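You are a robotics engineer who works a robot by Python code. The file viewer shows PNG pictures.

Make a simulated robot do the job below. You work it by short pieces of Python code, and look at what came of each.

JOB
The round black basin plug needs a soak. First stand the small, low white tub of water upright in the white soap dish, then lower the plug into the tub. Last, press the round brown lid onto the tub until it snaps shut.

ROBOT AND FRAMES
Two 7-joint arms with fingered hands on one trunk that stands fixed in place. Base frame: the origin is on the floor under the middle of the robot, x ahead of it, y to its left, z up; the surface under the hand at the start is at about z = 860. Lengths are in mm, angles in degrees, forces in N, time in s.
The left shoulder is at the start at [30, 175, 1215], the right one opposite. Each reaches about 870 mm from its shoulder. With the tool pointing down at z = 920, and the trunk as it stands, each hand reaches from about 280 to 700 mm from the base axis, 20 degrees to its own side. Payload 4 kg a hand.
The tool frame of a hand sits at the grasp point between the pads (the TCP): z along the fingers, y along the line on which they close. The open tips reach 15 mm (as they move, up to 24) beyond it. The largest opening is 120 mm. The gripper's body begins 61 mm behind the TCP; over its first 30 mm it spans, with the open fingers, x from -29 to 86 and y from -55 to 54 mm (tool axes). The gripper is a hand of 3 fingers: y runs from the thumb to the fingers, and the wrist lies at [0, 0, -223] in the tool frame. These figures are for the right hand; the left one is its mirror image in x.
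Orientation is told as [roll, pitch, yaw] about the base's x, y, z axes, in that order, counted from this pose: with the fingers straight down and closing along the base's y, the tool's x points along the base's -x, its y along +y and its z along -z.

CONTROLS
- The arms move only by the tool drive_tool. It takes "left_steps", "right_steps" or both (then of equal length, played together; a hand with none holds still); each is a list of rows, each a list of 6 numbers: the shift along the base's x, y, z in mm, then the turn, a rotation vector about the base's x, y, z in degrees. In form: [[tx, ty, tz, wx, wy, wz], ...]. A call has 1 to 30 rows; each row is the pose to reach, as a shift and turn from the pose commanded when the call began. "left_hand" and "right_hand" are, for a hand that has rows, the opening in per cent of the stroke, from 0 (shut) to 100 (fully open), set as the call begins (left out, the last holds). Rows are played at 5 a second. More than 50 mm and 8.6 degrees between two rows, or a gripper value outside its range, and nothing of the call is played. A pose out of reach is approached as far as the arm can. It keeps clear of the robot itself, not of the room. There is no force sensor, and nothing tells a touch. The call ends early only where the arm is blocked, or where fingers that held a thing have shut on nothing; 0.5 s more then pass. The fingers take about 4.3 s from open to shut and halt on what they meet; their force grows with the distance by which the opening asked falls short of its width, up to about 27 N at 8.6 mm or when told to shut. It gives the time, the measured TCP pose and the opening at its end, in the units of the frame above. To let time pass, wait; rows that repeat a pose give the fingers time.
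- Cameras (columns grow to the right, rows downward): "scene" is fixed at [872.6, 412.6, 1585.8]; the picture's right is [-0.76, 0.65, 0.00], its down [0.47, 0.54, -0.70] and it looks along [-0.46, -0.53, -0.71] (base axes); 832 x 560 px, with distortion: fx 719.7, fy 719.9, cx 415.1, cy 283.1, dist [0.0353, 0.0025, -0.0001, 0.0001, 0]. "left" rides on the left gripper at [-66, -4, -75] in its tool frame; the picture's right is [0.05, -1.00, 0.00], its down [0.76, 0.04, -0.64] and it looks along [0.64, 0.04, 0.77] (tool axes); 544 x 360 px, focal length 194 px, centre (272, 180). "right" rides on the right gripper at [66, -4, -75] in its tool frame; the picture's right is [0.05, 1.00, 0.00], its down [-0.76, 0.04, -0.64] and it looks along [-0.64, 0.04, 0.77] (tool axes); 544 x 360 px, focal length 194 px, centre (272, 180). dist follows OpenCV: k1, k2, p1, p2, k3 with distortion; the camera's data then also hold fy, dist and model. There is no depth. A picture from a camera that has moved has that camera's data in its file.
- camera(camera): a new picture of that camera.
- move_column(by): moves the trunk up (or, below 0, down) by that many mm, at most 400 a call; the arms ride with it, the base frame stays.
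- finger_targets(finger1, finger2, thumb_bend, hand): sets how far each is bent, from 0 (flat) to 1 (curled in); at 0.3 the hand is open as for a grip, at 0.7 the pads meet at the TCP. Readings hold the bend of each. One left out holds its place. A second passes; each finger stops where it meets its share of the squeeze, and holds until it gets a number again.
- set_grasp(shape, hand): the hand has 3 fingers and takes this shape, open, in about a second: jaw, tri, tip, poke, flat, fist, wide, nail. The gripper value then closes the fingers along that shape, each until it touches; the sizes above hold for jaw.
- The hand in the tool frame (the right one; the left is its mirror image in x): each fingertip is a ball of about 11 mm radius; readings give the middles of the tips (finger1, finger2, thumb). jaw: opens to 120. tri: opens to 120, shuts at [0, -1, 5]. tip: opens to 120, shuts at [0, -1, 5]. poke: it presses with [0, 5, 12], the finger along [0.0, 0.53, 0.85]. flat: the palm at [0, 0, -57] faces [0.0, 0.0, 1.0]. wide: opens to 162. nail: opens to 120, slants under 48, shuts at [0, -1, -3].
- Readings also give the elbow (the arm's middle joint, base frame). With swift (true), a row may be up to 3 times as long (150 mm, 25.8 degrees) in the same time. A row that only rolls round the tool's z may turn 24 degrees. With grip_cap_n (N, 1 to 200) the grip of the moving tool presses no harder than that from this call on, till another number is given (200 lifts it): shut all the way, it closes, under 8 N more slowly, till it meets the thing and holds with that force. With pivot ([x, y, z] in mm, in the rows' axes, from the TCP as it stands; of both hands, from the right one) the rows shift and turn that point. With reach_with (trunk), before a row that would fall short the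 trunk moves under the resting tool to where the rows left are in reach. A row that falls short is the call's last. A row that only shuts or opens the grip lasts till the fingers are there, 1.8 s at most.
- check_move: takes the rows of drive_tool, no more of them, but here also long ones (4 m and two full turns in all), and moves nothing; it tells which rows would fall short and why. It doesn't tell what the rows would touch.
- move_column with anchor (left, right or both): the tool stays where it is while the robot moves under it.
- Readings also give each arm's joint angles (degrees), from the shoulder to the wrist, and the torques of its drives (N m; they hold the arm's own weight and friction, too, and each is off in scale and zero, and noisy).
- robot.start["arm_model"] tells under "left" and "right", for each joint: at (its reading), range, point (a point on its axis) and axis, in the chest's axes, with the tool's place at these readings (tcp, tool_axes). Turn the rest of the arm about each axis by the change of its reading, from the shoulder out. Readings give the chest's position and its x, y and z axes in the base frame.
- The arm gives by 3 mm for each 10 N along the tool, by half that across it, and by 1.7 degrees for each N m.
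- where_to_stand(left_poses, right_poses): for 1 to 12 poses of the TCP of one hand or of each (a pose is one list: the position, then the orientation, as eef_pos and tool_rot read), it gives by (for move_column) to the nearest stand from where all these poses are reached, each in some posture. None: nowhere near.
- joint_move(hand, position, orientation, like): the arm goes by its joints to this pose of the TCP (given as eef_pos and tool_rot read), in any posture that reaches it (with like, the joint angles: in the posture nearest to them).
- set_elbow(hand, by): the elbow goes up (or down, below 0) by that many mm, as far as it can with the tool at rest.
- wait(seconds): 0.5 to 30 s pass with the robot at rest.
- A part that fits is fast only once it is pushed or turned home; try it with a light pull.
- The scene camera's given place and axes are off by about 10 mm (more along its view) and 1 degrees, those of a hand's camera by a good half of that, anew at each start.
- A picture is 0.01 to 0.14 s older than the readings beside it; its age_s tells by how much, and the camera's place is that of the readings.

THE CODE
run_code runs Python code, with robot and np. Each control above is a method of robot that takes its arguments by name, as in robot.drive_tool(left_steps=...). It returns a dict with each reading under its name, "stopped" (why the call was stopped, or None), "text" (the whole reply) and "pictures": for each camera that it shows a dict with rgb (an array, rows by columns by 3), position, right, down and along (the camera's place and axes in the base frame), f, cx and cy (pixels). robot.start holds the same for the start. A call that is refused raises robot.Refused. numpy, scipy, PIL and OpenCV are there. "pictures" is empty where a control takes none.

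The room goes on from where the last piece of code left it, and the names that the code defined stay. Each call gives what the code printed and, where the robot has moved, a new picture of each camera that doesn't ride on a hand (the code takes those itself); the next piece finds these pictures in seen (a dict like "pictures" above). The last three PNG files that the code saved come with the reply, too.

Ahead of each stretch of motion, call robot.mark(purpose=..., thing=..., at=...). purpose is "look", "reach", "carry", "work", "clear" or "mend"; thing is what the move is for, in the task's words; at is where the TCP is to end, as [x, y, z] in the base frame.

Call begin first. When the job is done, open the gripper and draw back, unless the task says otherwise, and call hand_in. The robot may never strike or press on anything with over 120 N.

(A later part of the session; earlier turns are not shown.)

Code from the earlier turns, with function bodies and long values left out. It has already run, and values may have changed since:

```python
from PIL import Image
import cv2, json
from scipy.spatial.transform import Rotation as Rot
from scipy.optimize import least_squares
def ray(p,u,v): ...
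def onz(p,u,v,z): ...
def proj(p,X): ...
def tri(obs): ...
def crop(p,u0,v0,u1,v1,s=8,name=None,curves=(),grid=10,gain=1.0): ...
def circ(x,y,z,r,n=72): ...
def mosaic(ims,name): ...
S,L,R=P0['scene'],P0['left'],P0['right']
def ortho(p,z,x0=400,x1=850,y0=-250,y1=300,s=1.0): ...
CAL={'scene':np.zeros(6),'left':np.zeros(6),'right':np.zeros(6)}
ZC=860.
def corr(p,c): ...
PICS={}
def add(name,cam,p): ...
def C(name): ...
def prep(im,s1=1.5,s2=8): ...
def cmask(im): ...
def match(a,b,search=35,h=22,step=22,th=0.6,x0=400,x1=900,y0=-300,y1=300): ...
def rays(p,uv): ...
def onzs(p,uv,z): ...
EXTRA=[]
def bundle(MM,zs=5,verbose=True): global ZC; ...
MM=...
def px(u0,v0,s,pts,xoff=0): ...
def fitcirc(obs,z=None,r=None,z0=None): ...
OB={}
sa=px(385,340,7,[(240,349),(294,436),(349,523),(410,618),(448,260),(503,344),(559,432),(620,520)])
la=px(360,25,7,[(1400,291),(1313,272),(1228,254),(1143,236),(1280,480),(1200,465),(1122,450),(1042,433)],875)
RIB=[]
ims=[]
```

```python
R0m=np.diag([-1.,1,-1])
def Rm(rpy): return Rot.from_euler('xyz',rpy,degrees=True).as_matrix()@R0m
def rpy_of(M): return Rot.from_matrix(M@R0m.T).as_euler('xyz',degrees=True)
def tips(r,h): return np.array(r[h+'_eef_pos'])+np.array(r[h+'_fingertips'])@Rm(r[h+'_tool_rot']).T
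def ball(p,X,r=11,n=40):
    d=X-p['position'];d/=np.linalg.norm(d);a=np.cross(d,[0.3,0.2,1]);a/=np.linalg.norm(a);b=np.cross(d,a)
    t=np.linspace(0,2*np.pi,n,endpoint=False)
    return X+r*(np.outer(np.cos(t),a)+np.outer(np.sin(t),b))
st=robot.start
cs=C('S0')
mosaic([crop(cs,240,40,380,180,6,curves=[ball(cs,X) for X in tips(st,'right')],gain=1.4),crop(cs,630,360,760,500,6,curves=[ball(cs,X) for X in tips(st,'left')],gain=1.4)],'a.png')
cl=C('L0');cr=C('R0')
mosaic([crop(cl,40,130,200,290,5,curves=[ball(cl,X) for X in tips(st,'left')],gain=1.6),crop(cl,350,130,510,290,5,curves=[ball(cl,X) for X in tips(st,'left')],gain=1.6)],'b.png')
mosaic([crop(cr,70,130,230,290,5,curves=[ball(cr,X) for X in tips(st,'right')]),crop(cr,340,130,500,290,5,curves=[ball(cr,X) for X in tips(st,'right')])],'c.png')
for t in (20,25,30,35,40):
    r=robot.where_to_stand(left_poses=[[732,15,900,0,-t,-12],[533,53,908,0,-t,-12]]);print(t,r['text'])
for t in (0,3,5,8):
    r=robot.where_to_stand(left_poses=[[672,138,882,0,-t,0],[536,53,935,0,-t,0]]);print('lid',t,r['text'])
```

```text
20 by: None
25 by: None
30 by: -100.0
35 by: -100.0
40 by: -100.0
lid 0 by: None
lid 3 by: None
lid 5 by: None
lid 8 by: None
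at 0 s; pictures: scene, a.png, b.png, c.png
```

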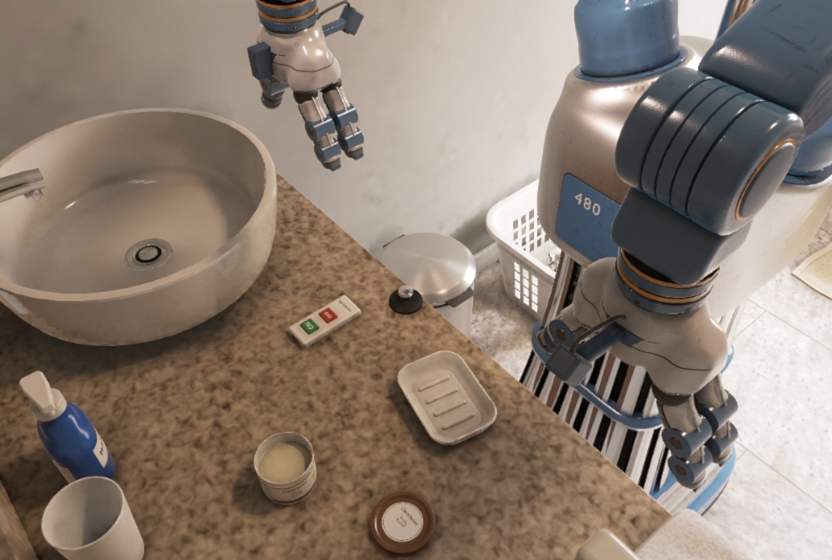

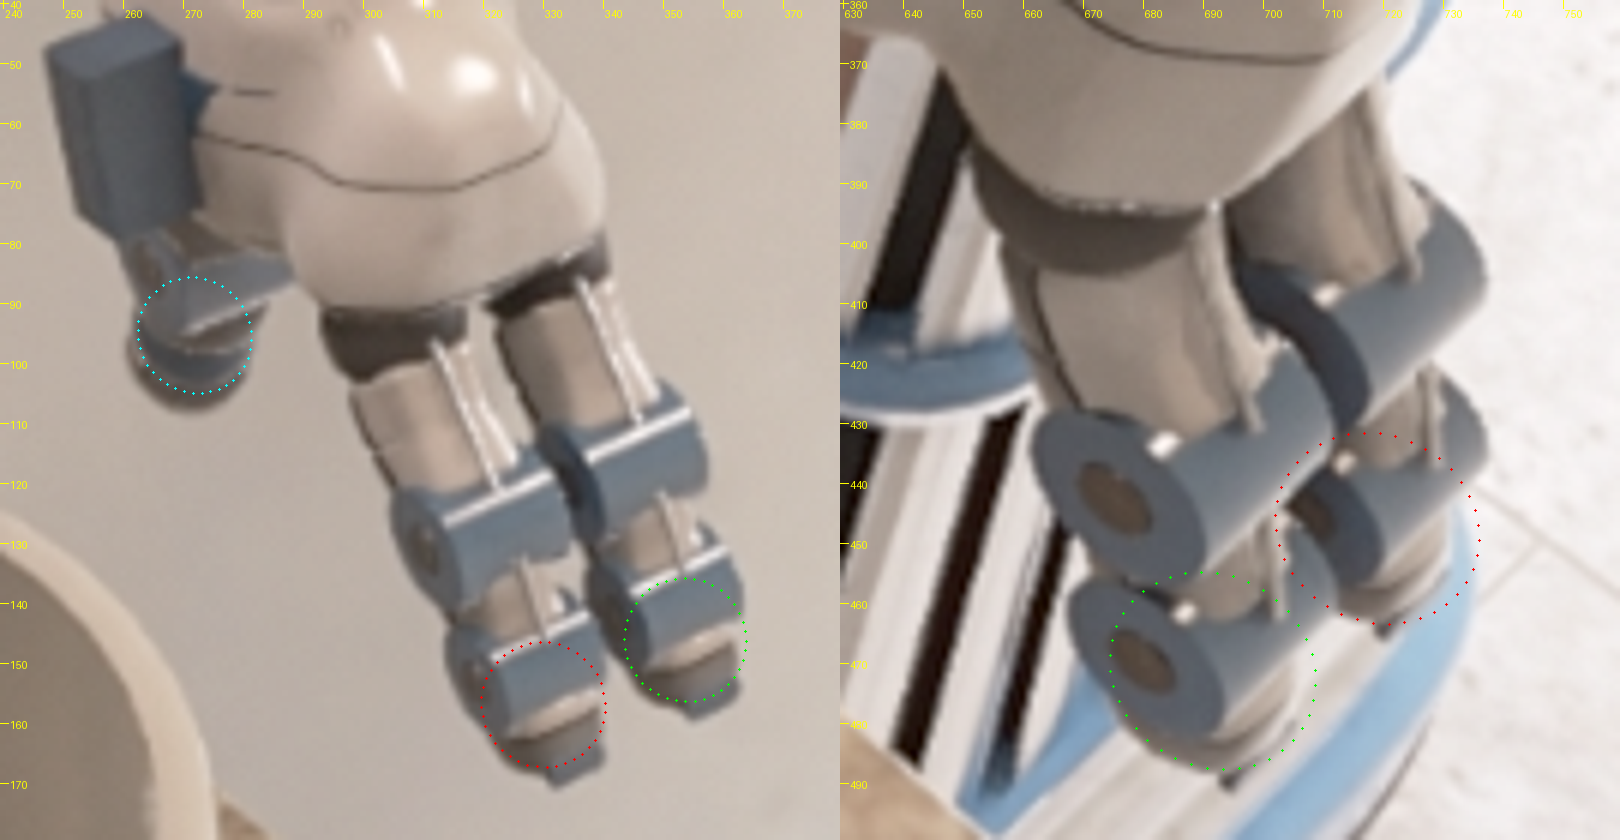

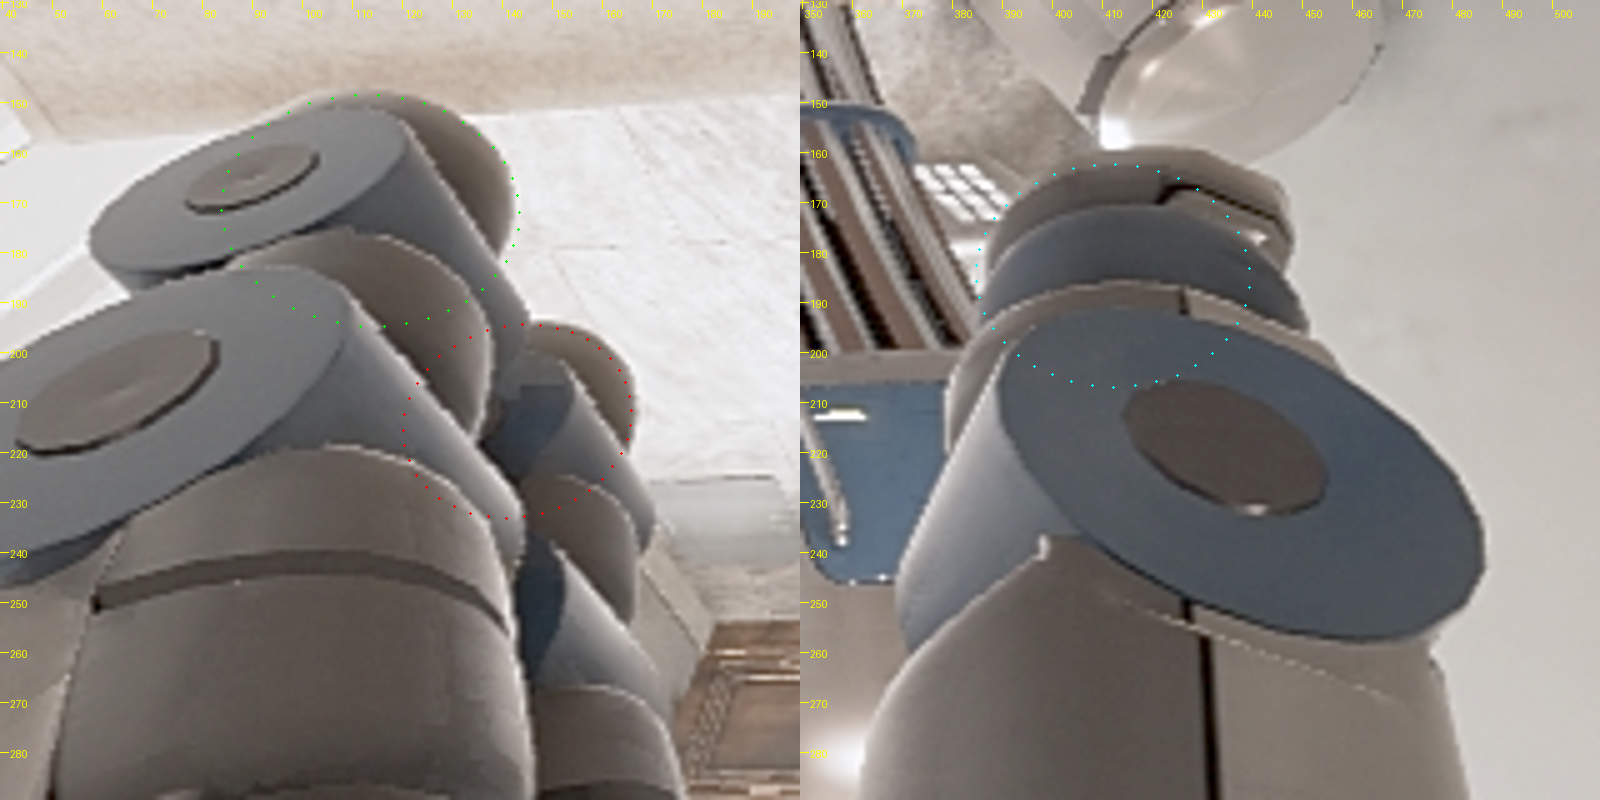

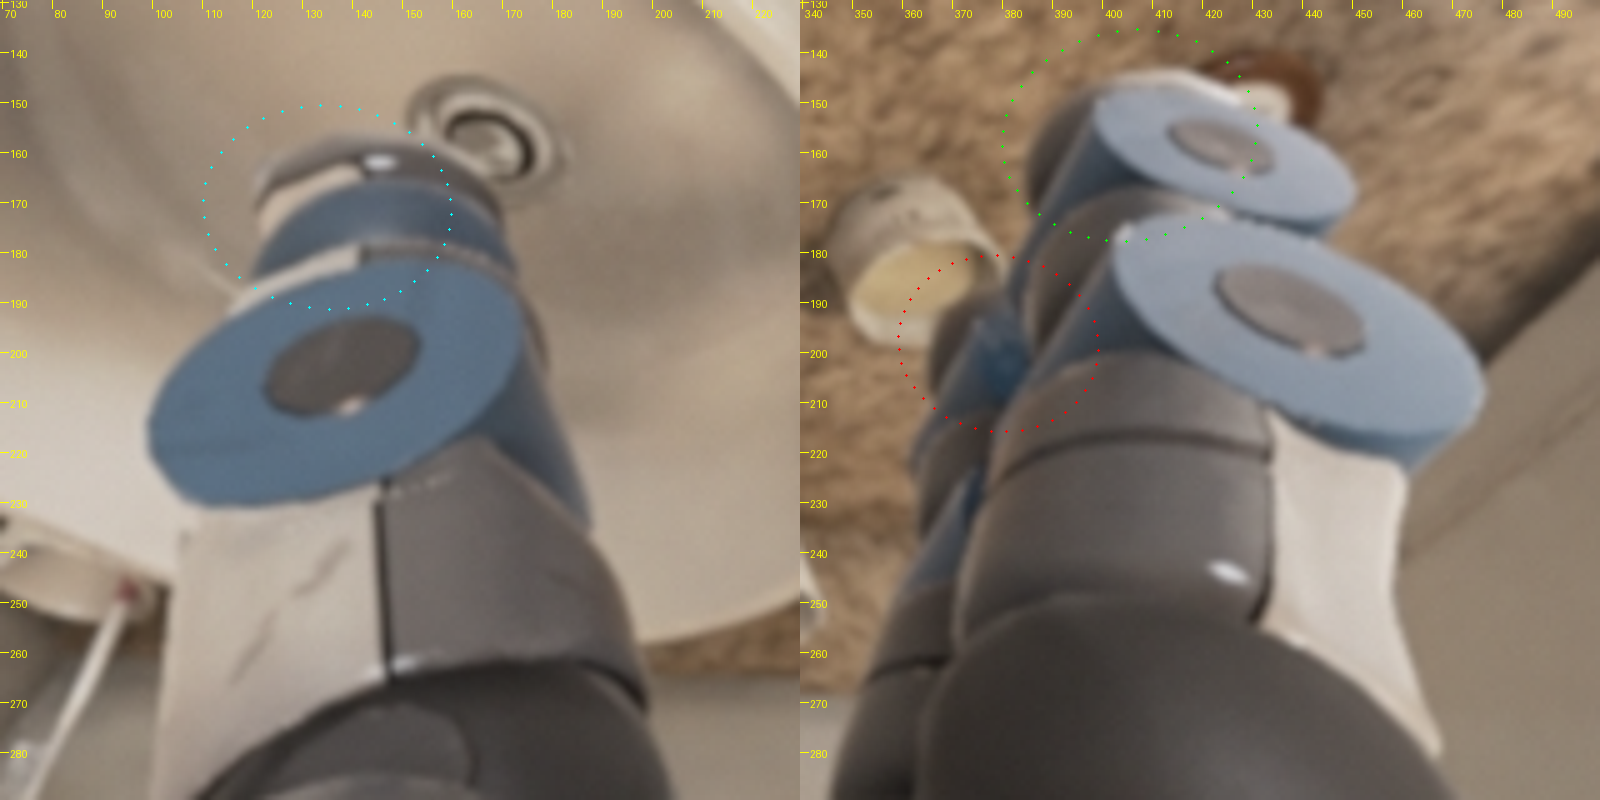

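```python
def tipsn(r,h,T): return np.array(r[h+'_eef_pos'])+np.array(T)@Rm(r[h+'_tool_rot']).T
TL=tipsn(st,'left',[[-15.3,70.6,5],[15.3,70.6,5],[0,-71.7,3]]);TR=tipsn(st,'right',[[15.3,70.6,5],[-15.3,70.6,5],[0,-71.7,3]])
SIL=[('L0',px(40,130,5,[(400,95),(470,120),(505,165),(517,210),(503,255)]),TL[0],10.5),
('L0',px(40,130,5,[(540,322),(590,333),(625,370),(637,410),(622,450)]),TL[1],10.5),
('L0',px(350,130,5,[(985,250),(1000,205),(1050,165),(1100,150)],800),TL[2],11.8),
('R0',px(340,130,5,[(1095,88),(1055,110),(1032,150),(1028,195)],800),TR[0],10.5),
('R0',px(340,130,5,[(985,293),(945,320),(928,360),(928,400)],800),TR[1],10.5),
('R0',px(70,130,5,[(370,135),(430,147),(480,180),(503,220)]),TR[2],11.8)]
PER={}
def C(name): return corr(PICS[name],CAL[PICS[name]['cam']]+PER.get(name,0))
def bundle(MM,zs=5,verbose=True):
    global ZC
    groups={}
    for m in MM: groups.setdefault((m[0],m[1]),[]).append(m)
    G=[(a,b,np.array([m[2] for m in g]),np.array([m[3] for m in g])) for (a,b),g in groups.items()]
    names=[n for n in sorted({g[0] for g in G}|{g[1] for g in G}) if PICS[n]['cam']!='scene']
    cams=['scene','left','right']
    def res(x,split=False):
        cal={c:x[6*i:6*i+6] for i,c in enumerate(cams)};z=x[18]
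        per={n:x[19+6*i:25+6*i] for i,n in enumerate(names)}
        def cc(n): return corr(PICS[n],cal[PICS[n]['cam']]+per.get(n,0))
        r=[]
        for a,b,ua,ub in G:
            d=(onzs(cc(a),ua,z)-onzs(cc(b),ub,z))[:,:2]
            r.append(d.ravel())
        sil=[]
        for n,uv,X,rad in SIL:
            p=corr(PICS[n],cal[PICS[n]['cam']]);d=rays(p,uv);d/=np.linalg.norm(d,axis=1)[:,None]
            sil.append(np.linalg.norm(np.cross(d,X-p['position']),axis=1)-rad)
        if split: return r,sil
        r=[np.sign(q)*np.sqrt(np.log1p((q/0.5)**2)) for q in r]
        r+= [q/0.6 for q in sil]
        r.append(cal['scene']/[7,7,12,.8,.8,.8])
        for c in cams[1:]: r.append(cal[c]/[4,4,6,.45,.45,.45])
        for n in names: r.append(per[n]/[.6,.6,.6,.12,.12,.12])
        r.append([(z-860)/zs])
        return np.concatenate(r)
    x0=np.concatenate([CAL[c] for c in cams]+[[ZC]]+[PER.get(n,np.zeros(6)) for n in names])
    s=least_squares(res,x0)
    x=s.x
    for i,c in enumerate(cams): CAL[c]=x[6*i:6*i+6]
    for i,n in enumerate(names): PER[n]=x[19+6*i:25+6*i]
    ZC=x[18]
    sd=np.sqrt(np.diag(np.linalg.inv(s.jac.T@s.jac)))
    if verbose:
        for i,c in enumerate(cams): print(c,CAL[c].round(2),sd[6*i:6*i+6].round(2))
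        print('ZC',ZC,sd[18]); print(PER)
        rr,sil=res(x,True)
        for g,r in zip(G,rr): print(g[0],g[1],len(r)//2,'med',np.median(np.abs(r)).round(2))
        print(sil)
bundle(MM)
def objs():
    print('tubrim',fitcirc(OB['tubrim']));print('tubbase',fitcirc(OB['tubbase'],z=ZC+1));print('lidbot',fitcirc(OB['lidbot'],z=ZC));print('lidtop',fitcirc(OB['lidtop'],z=ZC+7));print('plug',fitcirc(OB['plug']));print('knob',fitcirc(OB['knob']))
    print('ribs',np.mean([tri([(C('S0'),*a),(C('L0'),*b)])[0] for a,b in zip(sa,la)],0))
objs()
def row_to(r,h,pos,rpy):
    return list(np.array(pos)-r[h+'_eef_pos'])+list(Rot.from_matrix(Rm(rpy)@Rm(r[h+'_tool_rot']).T).as_rotvec(degrees=True))
for t in (25,30,35,40,45):
    print(t,robot.check_move(left_steps=[row_to(st,'left',[730,16,902],[0,-t,-13])])['text'])
for t in (3,6,9,12,15):
    print('lid',t,robot.check_move(left_steps=[row_to(st,'left',[671,138,885],[0,-t,-3])])['text'])
```

```text
scene [  5.28  -3.6  -19.99  -0.62  -1.35  -0.07] [1.27 0.67 1.44 0.02 0.08 0.09]
left [ 3.16 -4.2   5.56 -0.36 -0.07  0.2 ] [0.46 0.35 0.48 0.14 0.14 0.12]
right [-0.61 -2.72 -8.59 -0.17 -0.28 -0.04] [0.44 0.36 0.57 0.12 0.14 0.12]
ZC 858.2008026732208 0.9396900644984537
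{'L0': array([ 0.17, -0.06,  0.14, -0.03,  0.  ,  0.01]), 'R0': array([ 0.12,  0.14, -0.04, -0.03, -0.01,  0.04])}
S0 L0 124 med 0.06
S0 R0 344 med 0.08
L0 R0 77 med 0.08
[array([-0.26,  0.25,  0.07,  0.32,  0.38]), array([-0.03,  0.04, -0.36, -0.11, -0.38]), array([-0.28,  0.17,  0.11,  0.02]), array([-0.11,  0.16, -0.26, -0.25]), array([-0.01, -0.13, -0.12,  0.76]), array([ 0.18, -0.06,  0.08,  0.22])]
tubrim (array([734.18,  12.84, 906.48,  31.75]), np.float64(0.51))
tubbase (array([734.67,  12.67, 859.2 ,  31.3 ]), np.float64(0.2))
lidbot (array([668.54, 135.49, 858.2 ,  34.95]), np.float64(0.11))
lidtop (array([670.4 , 137.06, 865.2 ,  34.75]), np.float64(0.28))
plug (array([ 462.27, -111.34,  860.63,   24.22]), np.float64(0.68))
knob (array([ 462.46, -110.95,  880.34,   11.35]), np.float64(0.58))
ribs [533.9   53.77 867.04]
25 every row is in reach
left fingertips at the last pose, as now bent (base frame): [[761.0, 81.0, 904.0], [734.0, 88.0, 891.0], [714.0, -55.0, 900.0]]
30 every row is in reach
left fingertips at the last pose, as now bent (base frame): [[760.0, 82.0, 906.0], [735.0, 87.0, 891.0], [714.0, -55.0, 900.0]]
35 every row is in reach
left fingertips at the last pose, as now bent (base frame): [[760.0, 82.0, 907.0], [736.0, 87.0, 890.0], [715.0, -55.0, 900.0]]
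40 every row is in reach
left fingertips at the last pose, as now bent (base frame): [[760.0, 82.0, 908.0], [737.0, 87.0, 889.0], [715.0, -55.0, 900.0]]
45 every row is in reach
left fingertips at the last pose, as now bent (base frame): [[759.0, 82.0, 909.0], [739.0, 87.0, 888.0], [715.0, -55.0, 900.0]]
lid 3 every row is in reach
left fingertips at the last pose, as now bent (base frame): [[689.0, 208.0, 881.0], [659.0, 210.0, 880.0], [667.0, 66.0, 883.0]]
lid 6 every row is in reach
left fingertips at the last pose, as now bent (base frame): [[690.0, 208.0, 882.0], [660.0, 210.0, 879.0], [667.0, 66.0, 883.0]]
lid 9 every row is in reach
left fingertips at the last pose, as now bent (base frame): [[690.0, 208.0, 883.0], [660.0, 210.0, 878.0], [667.0, 66.0, 883.0]]
lid 12 every row is in reach
left fingertips at the last pose, as now bent (base frame): [[690.0, 208.0, 884.0], [661.0, 209.0, 877.0], [667.0, 66.0, 883.0]]
lid 15 every row is in reach
left fingertips at the last pose, as now bent (base frame): [[690.0, 208.0, 884.0], [661.0, 209.0, 877.0], [667.0, 66.0, 883.0]]
at 0 s; pictures: scene
```

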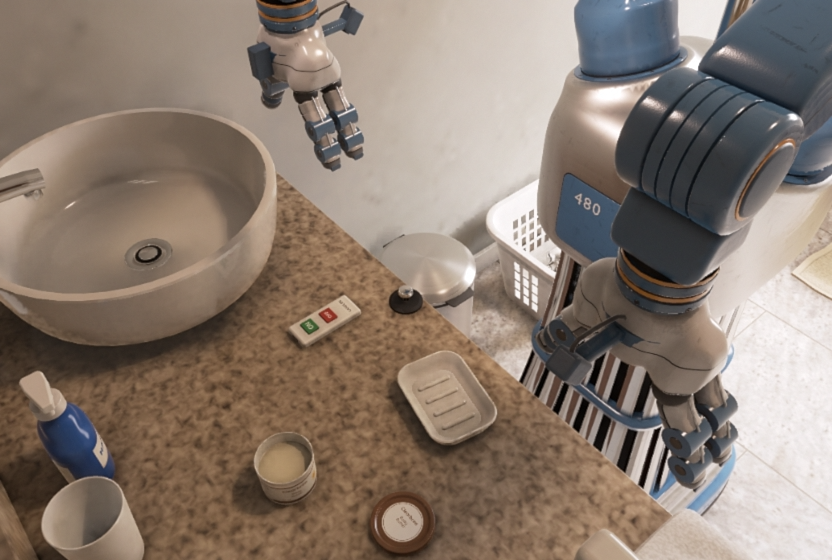

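```python
print('cup',tri([(C('S0'),84,516),(C('R0'),329,253)]),'bottle',tri([(C('S0'),48,405),(C('R0'),285,257)]))
from scipy.interpolate import CubicSpline
from scipy.spatial.transform import Slerp
CMD={h:[np.array(st[h+'_eef_pos'],float),Rm([0,0,0])] for h in ('left','right')}
def ease(n):
    t=np.arange(1,n+1)/n
    return 0.5-0.5*np.cos(np.pi*t)
def bez(P,s):
    P=[np.array(p,float) for p in P]
    def f(t):
        Q=P
        while len(Q)>1: Q=[(1-t)*a+t*b for a,b in zip(Q[:-1],Q[1:])]
        return Q[0]
    ts=np.linspace(0,1,300);X=np.array([f(t) for t in ts]);l=np.r_[0,np.cumsum(np.linalg.norm(np.diff(X,axis=0),axis=1))]
    if l[-1]<1e-6: return np.array([P[-1]]*len(s))
    return np.array([f(np.interp(k*l[-1],l,ts)) for k in s])
def path(h,pos,M=None,n=10,via=(),rot_end=1.0,rot_start=0.0):
    p0,M0=CMD[h]
    if M is None: M=M0
    s=ease(n);X=bez([p0,*via,pos],s)
    w=Rot.from_matrix(M@M0.T).as_rotvec(degrees=True)
    return [[float(v) for v in np.r_[x-p0,w*np.clip((k-rot_start)/(rot_end-rot_start),0,1)]] for x,k in zip(X,s)]
LAST=st
def show(r,hs):
    print('t',r['time'],'stopped',r['stopped'],'chest',r['chest position'])
    for h in hs:
        print(h,'pos',r[h+'_eef_pos'],'rot',r[h+'_tool_rot'],'cmd',CMD[h][0],rpy_of(CMD[h][1]),'gap',r[h+'_finger_gap'],'bend',r[h+'_bend'])
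        print('  tips',r[h+'_fingertips'],'base',tips(r,h).round(1).tolist());print('  q',r[h+'_joint angles'],'tau',r[h+'_joint torques'])
def drive(left=None,right=None,**kw):
    global LAST
    a={}
    if left is not None: a['left_steps']=left
    if right is not None: a['right_steps']=right
    r=robot.drive_tool(**a,**kw);LAST=r
    hs=[]
    for h,rows in (('left',left),('right',right)):
        if rows is None: continue
        hs.append(h);e=np.array(rows[-1])
        CMD[h]=[CMD[h][0]+e[:3],Rot.from_rotvec(e[3:],degrees=True).as_matrix()@CMD[h][1]]
    show(r,hs)
    if r['stopped']: print(r['text'])
    return r
RD={}
def snap(name,cam):
    r=robot.camera(camera=cam);add(name,cam,r['pictures'][cam]);RD[name]=LAST;return C(name)
Mt=Rm([0,-30,-13])
tubg=np.array([734.4,12.8,ZC+31])-12*Mt[:,2]
pre=tubg-65*Mt[:,2]
print(tubg,pre)
robot.mark(purpose='reach',thing='small white tub of water',at=[float(v) for v in tubg])
rows=path('left',pre,Mt,n=14,via=[pre-110*Mt[:,2]])
print(np.linalg.norm(np.diff(np.array(rows)[:,:3],axis=0),axis=1).max())
r=drive(left=rows,left_hand=78)
print(r['text'],r['pictures'].keys())
p=snap('L1','left')
crop(p,0,0,544,360,3,'a.png',curves=[circ(734.3,12.8,906.5,31.7),circ(669.5,136.3,865,34.7)],grid=50)
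```

```text
cup (array([922.84, -29.79, 954.7 ]), [np.float64(1.4178578587501949), np.float64(1.4178578587502497)]) bottle (array([ 900.57, -149.8 ,  982.8 ]), [np.float64(0.40240137582375596), np.float64(0.40240137582390956)])
[728.55  14.15 899.59] [696.89  21.46 955.88]
39.90596878458122
t 3.8 stopped None chest [0.5, 0.3, 1214.9]
left pos [696.0, 21.7, 955.2] rot [0.1, -29.8, -13.2] cmd [696.89  21.46 955.88] [  0. -30. -13.] gap 93.8 bend [0.39, 0.39, 0.39]
  tips [[-15.6, 56.6, 4.6], [15.3, 56.9, 5.3], [-0.1, -58.4, 2.4]] base [[724.3, 73.2, 959.0], [698.6, 79.5, 943.1], [684.0, -35.5, 953.1]]
  q [-16.2, 69.6, -11.6, 66.1, -21.1, 20.0, 104.6] tau [-5.86, -20.27, 0.21, -3.51, -0.02, -0.37, -0.1]
time: 3.8
left_eef_pos: [696.0, 21.7, 955.2]
left_tool_rot: [0.1, -29.8, -13.2]
left_finger_gap: 93.8
left_shape: jaw
left_bend: [0.39, 0.39, 0.39]
left_fingertips: [[-15.6, 56.6, 4.6], [15.3, 56.9, 5.3], [-0.1, -58.4, 2.4]]
left_joint angles: [-16.2, 69.6, -11.6, 66.1, -21.1, 20.0, 104.6]
left_joint torques: [-5.86, -20.27, 0.21, -3.51, -0.02, -0.37, -0.1]
left_elbow: [342.6, 123.8, 1321.0]
right_eef_pos: [530.8, -197.6, 1139.8]
right_tool_rot: [-0.1, 0.0, 0.0]
right_finger_gap: 119.7
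right_shape: jaw
right_bend: [0.3, 0.3, 0.3]
right_fingertips: [[15.6, 70.7, 5.1], [-15.3, 69.8, 5.2], [0.4, -71.4, 2.7]]
right_joint angles: [5.3, 33.9, 13.1, 84.6, -29.7, 67.4, -71.5]
right_joint torques: [-7.29, -14.49, 3.69, -6.38, -0.29, -0.2, 0.08]
right_elbow: [244.7, -274.1, 1451.5]
left joints allow a turn about the tool's z of: [300.0, -120.0]
trunk travel left (down, up): [-277.0, 263.0]
chest position: [0.5, 0.3, 1214.9]
chest axes: [[1.0, 0.0003, -0.0005], [-0.0003, 1.0, 0.0], [0.0005, 0.0, 1.0]] dict_keys([])
at 4 s; pictures: scene, a.png
```

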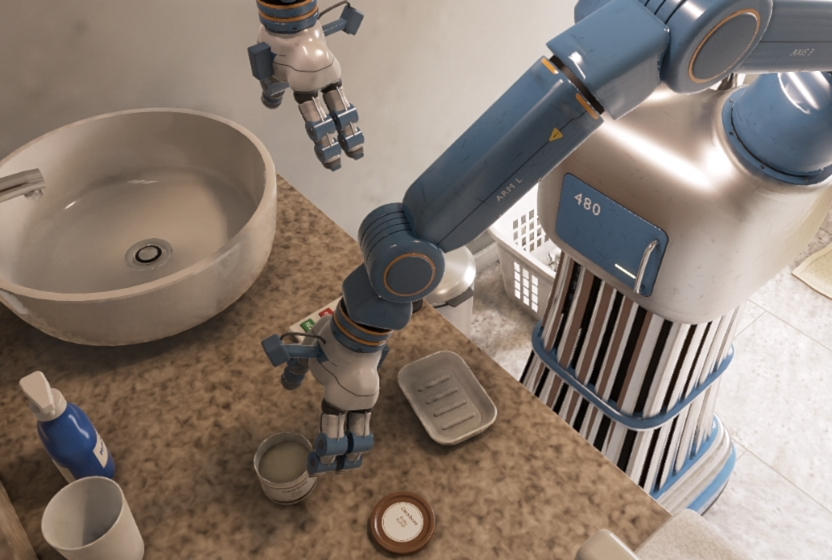

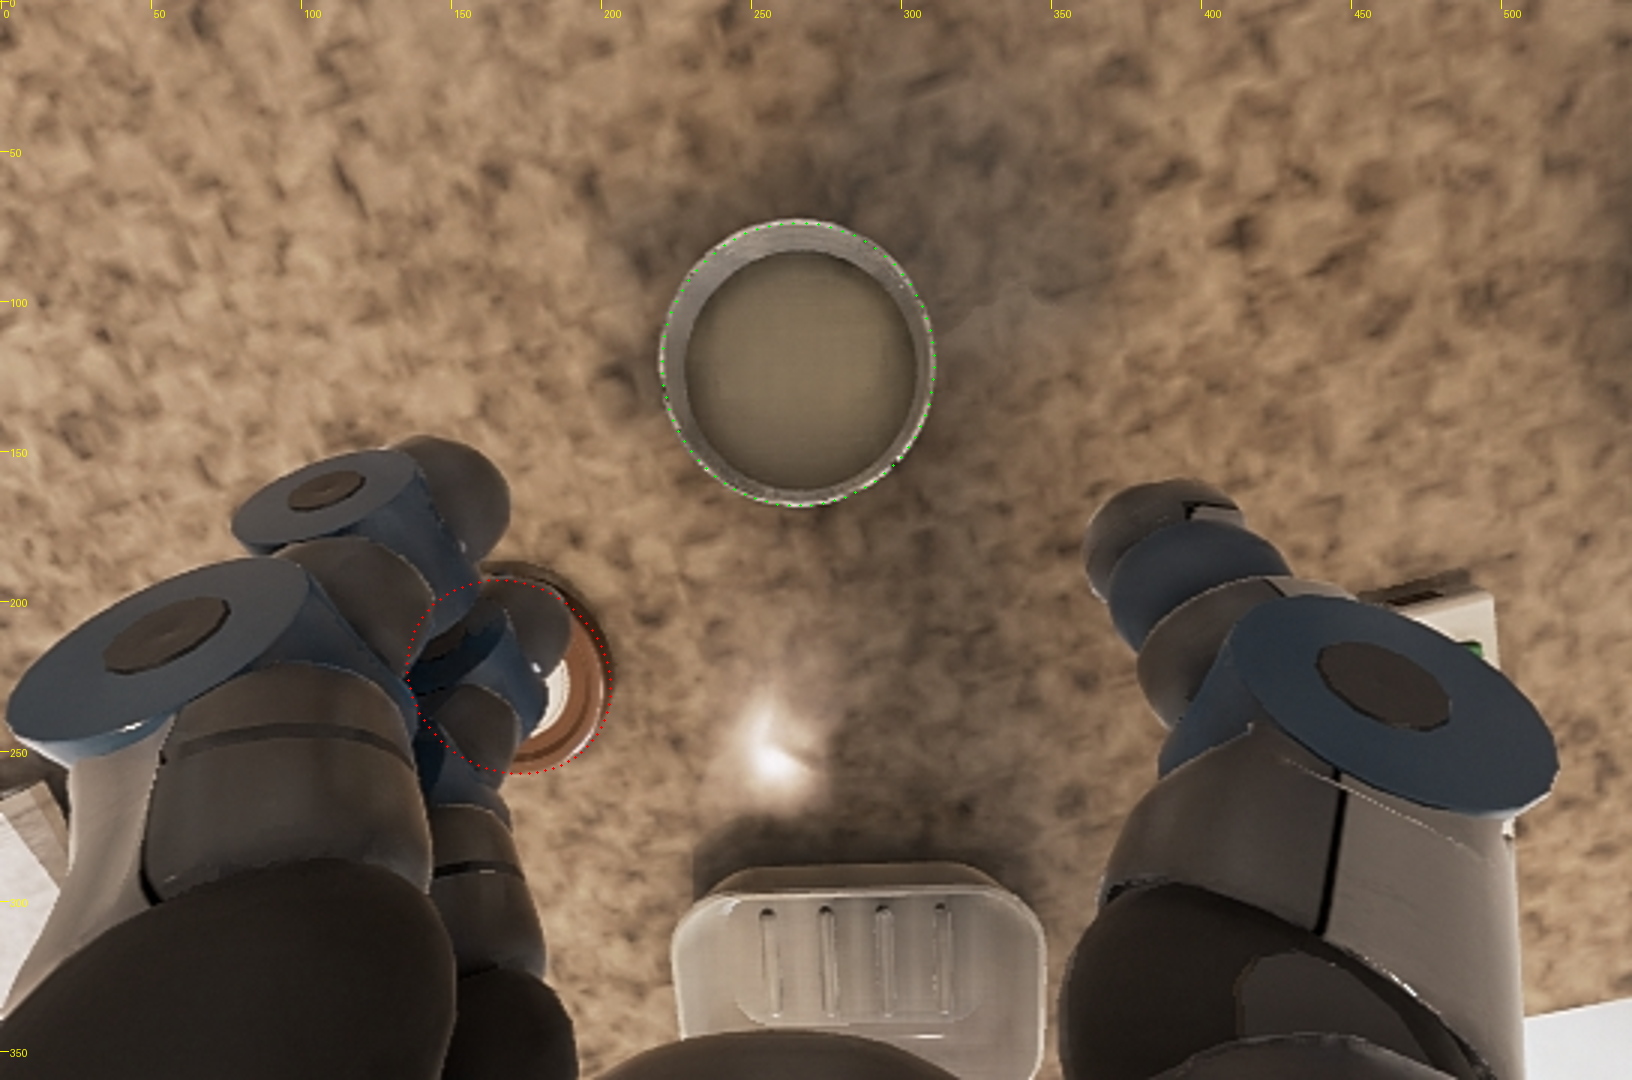

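```python
add('S1','scene',seen['scene'])
for a,b in [('S0','L1'),('R0','L1')]:
    m=match(a,b,search=8,h=16,step=20);print(a,b,len(m),np.median([x[6] for x in m],0));MM+=m
bundle(MM);objs()
p=C('L1')
mosaic([crop(p,210,62,322,178,8,curves=[circ(734.3,12.8,906.5,31.7,24)]),crop(p,150,180,215,265,10)],'a.png')
crop(p,215,275,360,360,11,'b.png')
crop(C('S1'),250,320,400,510,5,'c.png',gain=1.3)
```

```text
S0 L1 89 [ 0.2  -0.63  0.  ]
R0 L1 74 [ 0.2  -0.63  0.  ]
scene [  5.17  -3.68 -19.67  -0.62  -1.34  -0.07] [1.11 0.57 1.25 0.02 0.07 0.07]
left [ 3.25 -4.27  5.61 -0.41 -0.11  0.22] [0.37 0.3  0.44 0.1  0.1  0.1 ]
right [-0.59 -2.72 -8.61 -0.17 -0.28 -0.03] [0.43 0.35 0.54 0.12 0.13 0.12]
ZC 858.4271829674747 0.7371901902122697
{'L0': array([ 0.26, -0.06,  0.04,  0.01,  0.04, -0.  ]), 'R0': array([ 0.15,  0.15, -0.07, -0.03, -0.01,  0.04]), 'L1': array([-0.06,  0.05,  0.12, -0.05, -0.04,  0.02])}
S0 L0 124 med 0.06
S0 R0 344 med 0.08
L0 R0 77 med 0.08
S0 L1 89 med 0.08
R0 L1 74 med 0.11
[array([-0.24,  0.27,  0.09,  0.34,  0.4 ]), array([-0.04,  0.03, -0.37, -0.12, -0.38]), array([-0.26,  0.17,  0.08, -0.03]), array([-0.11,  0.15, -0.27, -0.26]), array([-0.02, -0.14, -0.13,  0.76]), array([ 0.2 , -0.06,  0.07,  0.21])]
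tubrim (array([734.06,  12.73, 906.68,  31.74]), np.float64(0.51))
tubbase (array([734.55,  12.57, 859.43,  31.29]), np.float64(0.2))
lidbot (array([668.47, 135.34, 858.43,  34.93]), np.float64(0.11))
lidtop (array([670.34, 136.91, 865.43,  34.73]), np.float64(0.28))
plug (array([ 462.26, -111.34,  860.87,   24.21]), np.float64(0.68))
knob (array([ 462.45, -110.95,  880.57,   11.34]), np.float64(0.58))
ribs [533.89  53.68 867.26]
at 4 s; pictures: a.png, b.png, c.png
```

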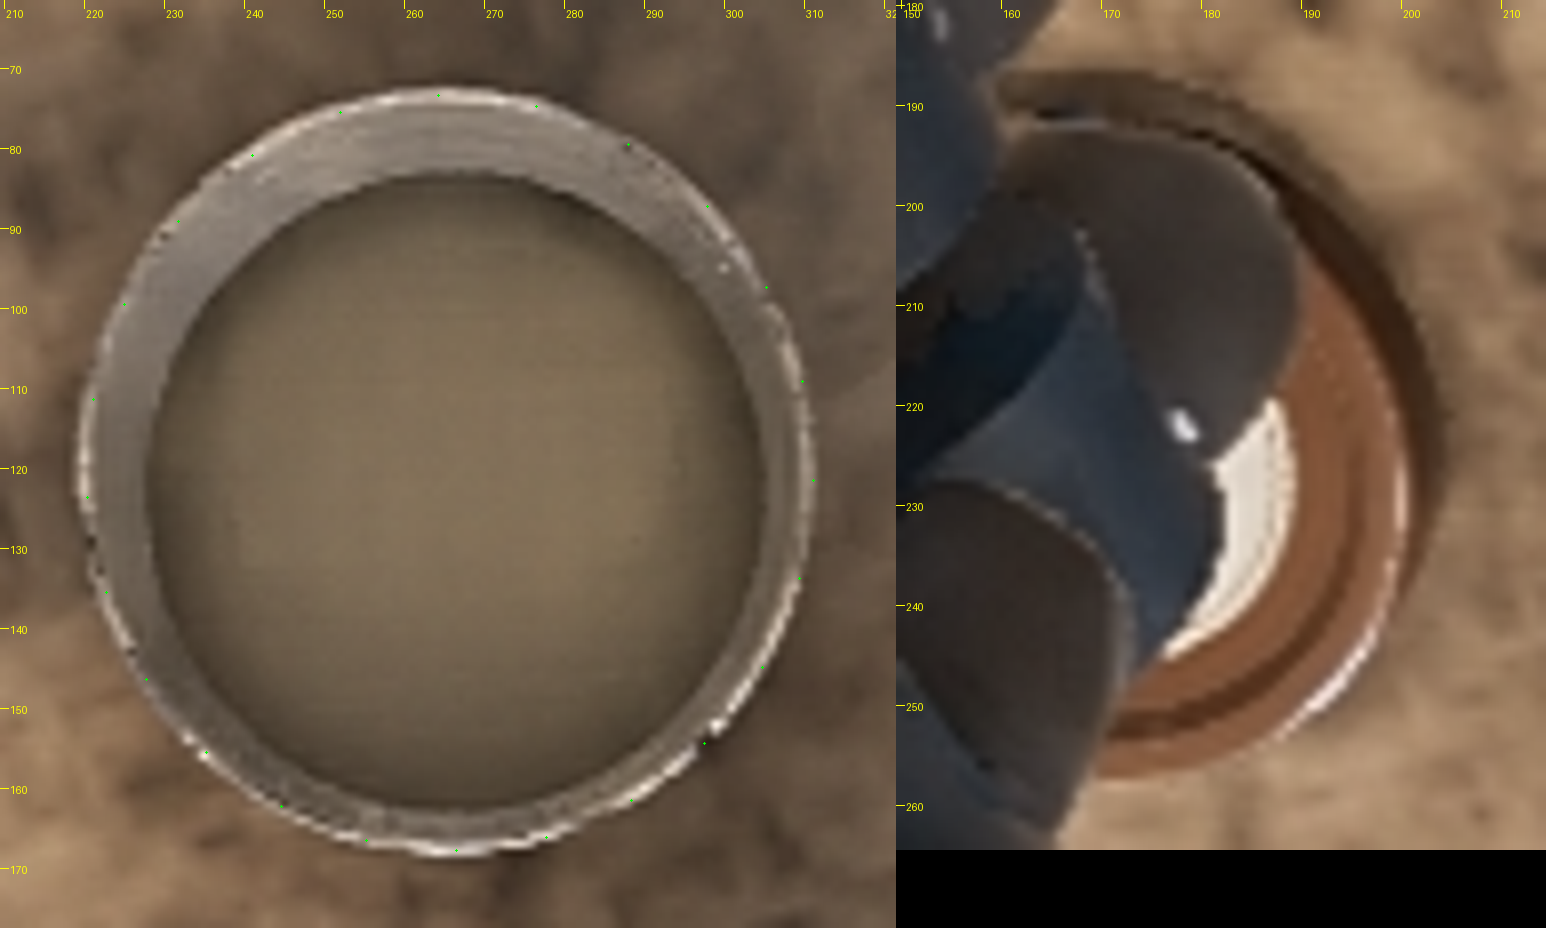

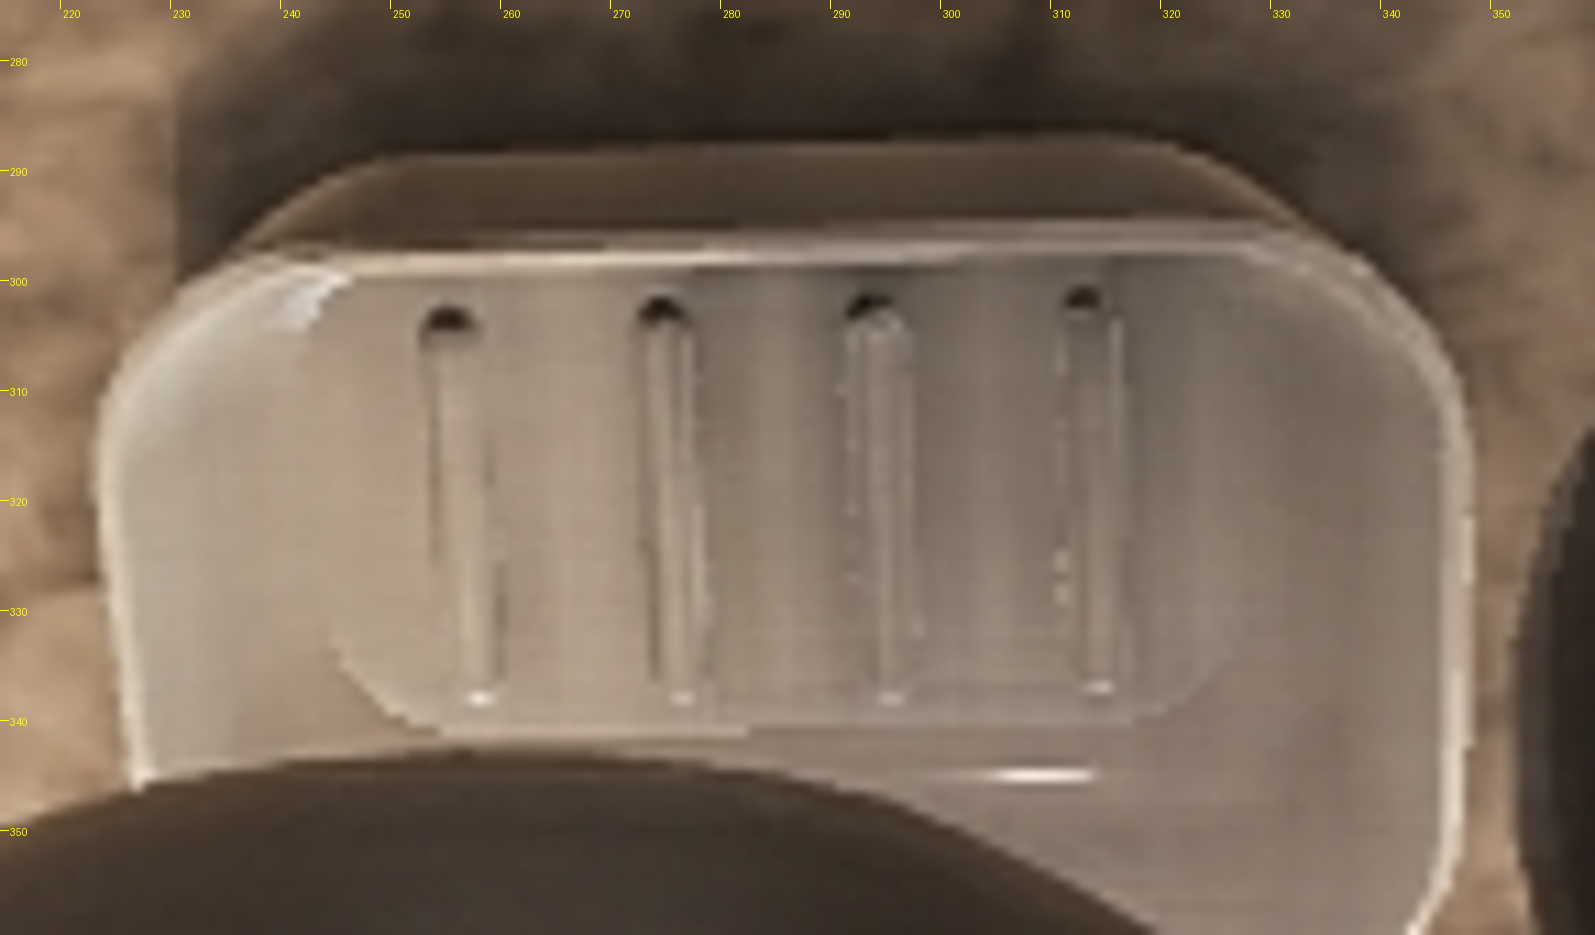

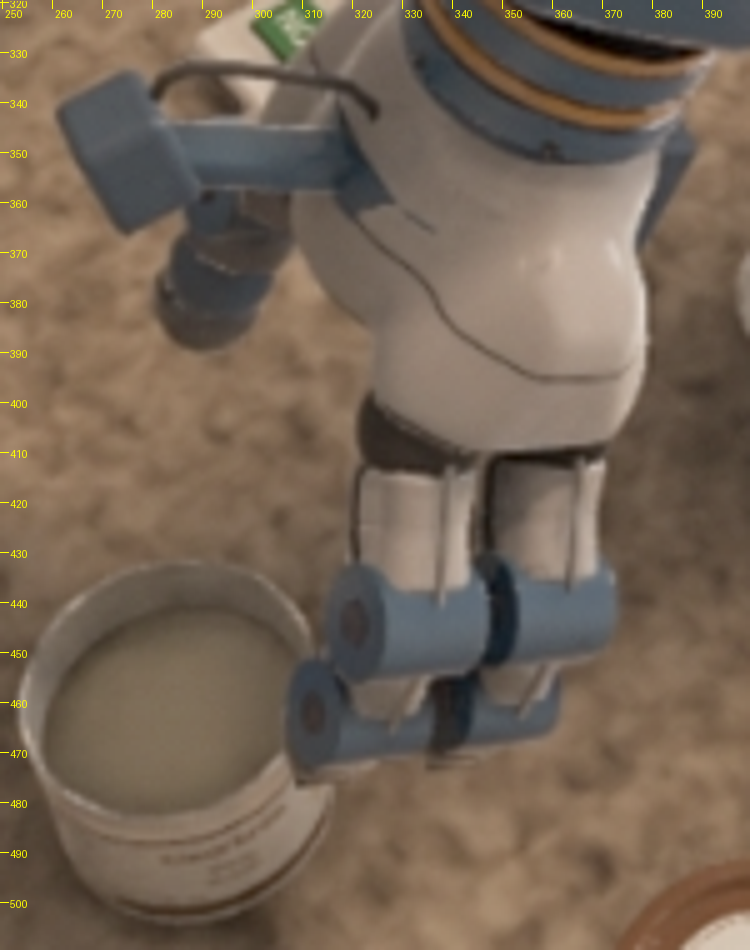

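```python
OB['tubrim']=[OB['tubrim'][0],('L1',px(210,62,8,[(440,95),(560,115),(700,198),(785,335),(808,480),(785,610),(716,727),(630,797),(540,838),(450,851),(320,825),(205,754),(110,600),(84,460),(120,305),(238,165),(340,110)]))]
print(fitcirc(OB['tubrim']))
OB['water']=[('S1',px(250,320,5,[(45,735),(70,675),(130,628),(215,606),(280,630),(305,665)])),('L1',px(210,62,8,[(450,172),(590,205),(700,300),(767,490),(720,660),(600,775),(460,812),(300,765),(185,645),(147,490),(190,325),(300,215)]))]
print('water',fitcirc(OB['water']))
OB['lidlabel']=[OB['lidlabel'][0],('L1',px(150,180,10,[(1278,402),(1293,450),(1297,490),(1290,540),(1260,600),(1215,642),(1175,658)],896))]
print('lidlabel',fitcirc(OB['lidlabel']))
OB['lidtop']=[OB['lidtop'][0],('L1',px(150,180,10,[(1100,777),(1180,775),(1270,745),(1340,695),(1385,625)],896))]
print('lidtop',fitcirc(OB['lidtop']))
la1=px(215,275,11,[(1086,325),(876,333),(667,336),(453,345),(1098,683),(890,692),(682,694),(478,696)])
RIB=[]
for a,b,c in zip(sa,la,la1):
    X,e=tri([(C('S0'),*a),(C('L0'),*b),(C('L1'),*c)]);RIB.append(X);print(X,np.round(e,2))
print(np.mean(RIB,0))
ims=[]
for z in (863,865,867):
    o=[cv2.cvtColor(ortho(C(p),z,490,580,0,110,5),cv2.COLOR_RGB2GRAY).astype(np.float32) for p in ('S0','L0','R0')]
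    o=[np.clip(128+6*(k-cv2.GaussianBlur(k,(0,0),20)),0,255).astype(np.uint8) for k in o]
    ims.append(Image.fromarray(np.stack(o,2)))
mosaic(ims,'a.png')
mosaic([Image.fromarray(ortho(C(p),866,490,580,0,110,4)) for p in ('S0','L0','R0','L1')],'b.png')
```

```text
(array([734.29,  13.04, 907.29,  31.5 ]), np.float64(0.18))
water (array([734.52,  13.26, 889.94,  30.14]), np.float64(0.36))
lidlabel (array([670.33, 137.67, 865.92,  22.57]), np.float64(0.17))
lidtop (array([670.3 , 137.19, 866.16,  34.72]), np.float64(0.31))
[546.66  18.07 866.85] [0.66 0.32 0.35]
[551.06  38.18 866.36] [0.59 0.33 0.91]
[555.47  58.01 866.01] [0.35 0.57 0.89]
[560.01  78.61 866.23] [0.68 0.44 0.99]
[506.13  27.17 866.53] [0.68 0.48 0.72]
[510.78  47.58 866.74] [0.4  0.6  0.97]
[515.63  67.78 866.82] [0.51 0.35 0.86]
[520.22  87.97 866.72] [0.23 0.67 0.83]
[533.25  52.92 866.53]
at 4 s; pictures: a.png, b.png
```

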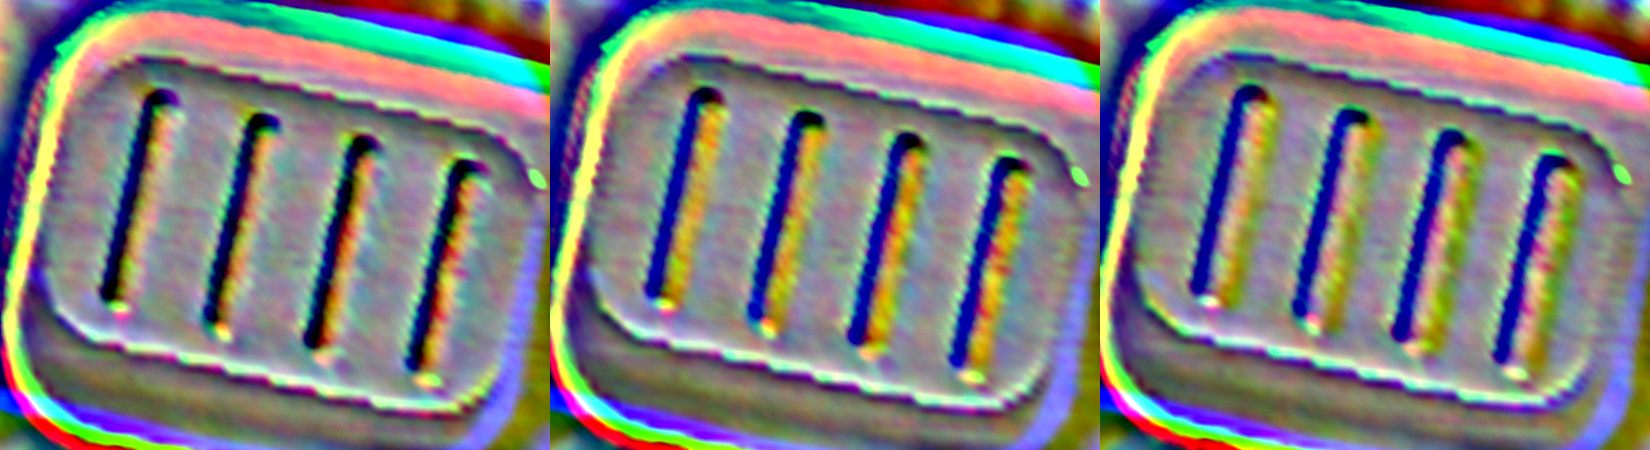

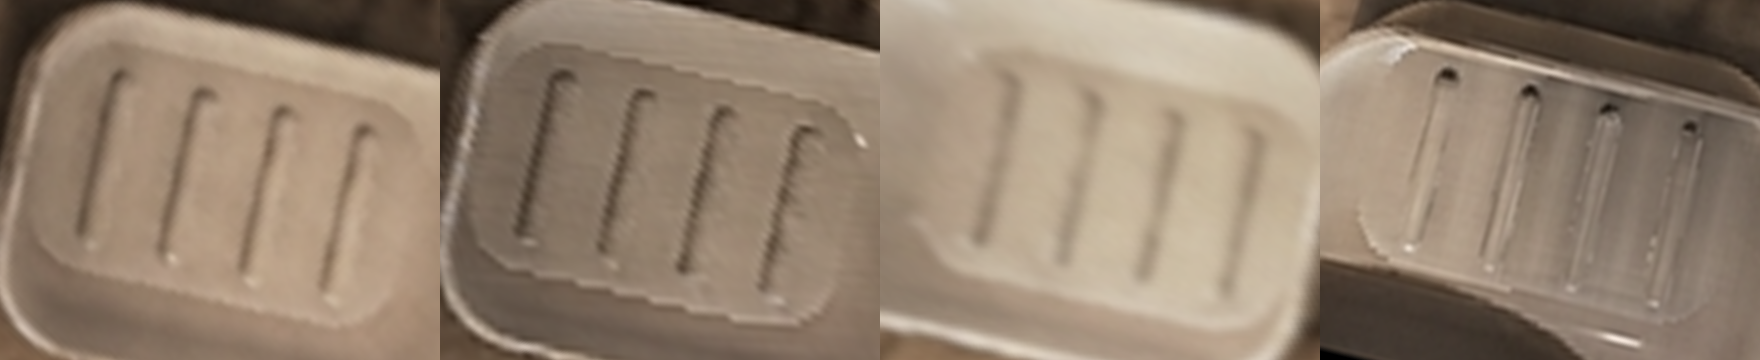

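```python
tubg=np.array([734.4,13.0,ZC+32])-4*Mt[:,2]+0.8*Mt[:,1]+[0.6,0,0.4]
robot.mark(purpose='reach',thing='small white tub of water',at=[float(v) for v in tubg])
r=drive(left=path('left',tubg,n=7))
r=drive(left=[[0]*6]*4,left_hand=0,grip_cap_n=12)
p=snap('L2','left')
crop(p,0,0,544,360,3,'a.png',curves=[circ(734.3,13.0,907.3,31.5)],grid=50)
```

```text
t 5.5 stopped None chest [0.6, 0.2, 1214.8]
left pos [732.3, 15.0, 894.6] rot [0.1, -29.7, -13.2] cmd [733.23  14.23 894.29] [  0. -30. -13.] gap 93.8 bend [0.39, 0.39, 0.39]
  tips [[-15.6, 56.6, 4.6], [15.3, 56.9, 5.3], [-0.1, -58.4, 2.4]] base [[760.6, 66.5, 898.4], [734.9, 72.9, 882.5], [720.3, -42.2, 892.5]]
  q [-11.0, 85.1, -8.1, 42.9, -19.8, 26.9, 99.6] tau [-6.24, -21.91, 0.23, -3.54, -0.09, -0.57, -0.11]
t 8.3 stopped None chest [0.5, 0.2, 1214.9]
left pos [732.1, 14.5, 894.4] rot [0.2, -29.7, -13.2] cmd [733.23  14.23 894.29] [  0. -30. -13.] gap 54.4 bend [0.51, 0.51, 0.52]
  tips [[-16.1, 39.3, 4.9], [15.3, 38.8, 4.8], [0.2, -38.3, 2.4]] base [[757.0, 49.0, 898.2], [730.3, 54.8, 882.8], [724.4, -23.0, 892.1]]
  q [-11.1, 85.1, -8.3, 43.0, -19.8, 26.8, 99.8] tau [-6.19, -21.54, -0.01, -3.59, -0.1, -0.5, -0.14]
at 8 s; pictures: scene, a.png
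```

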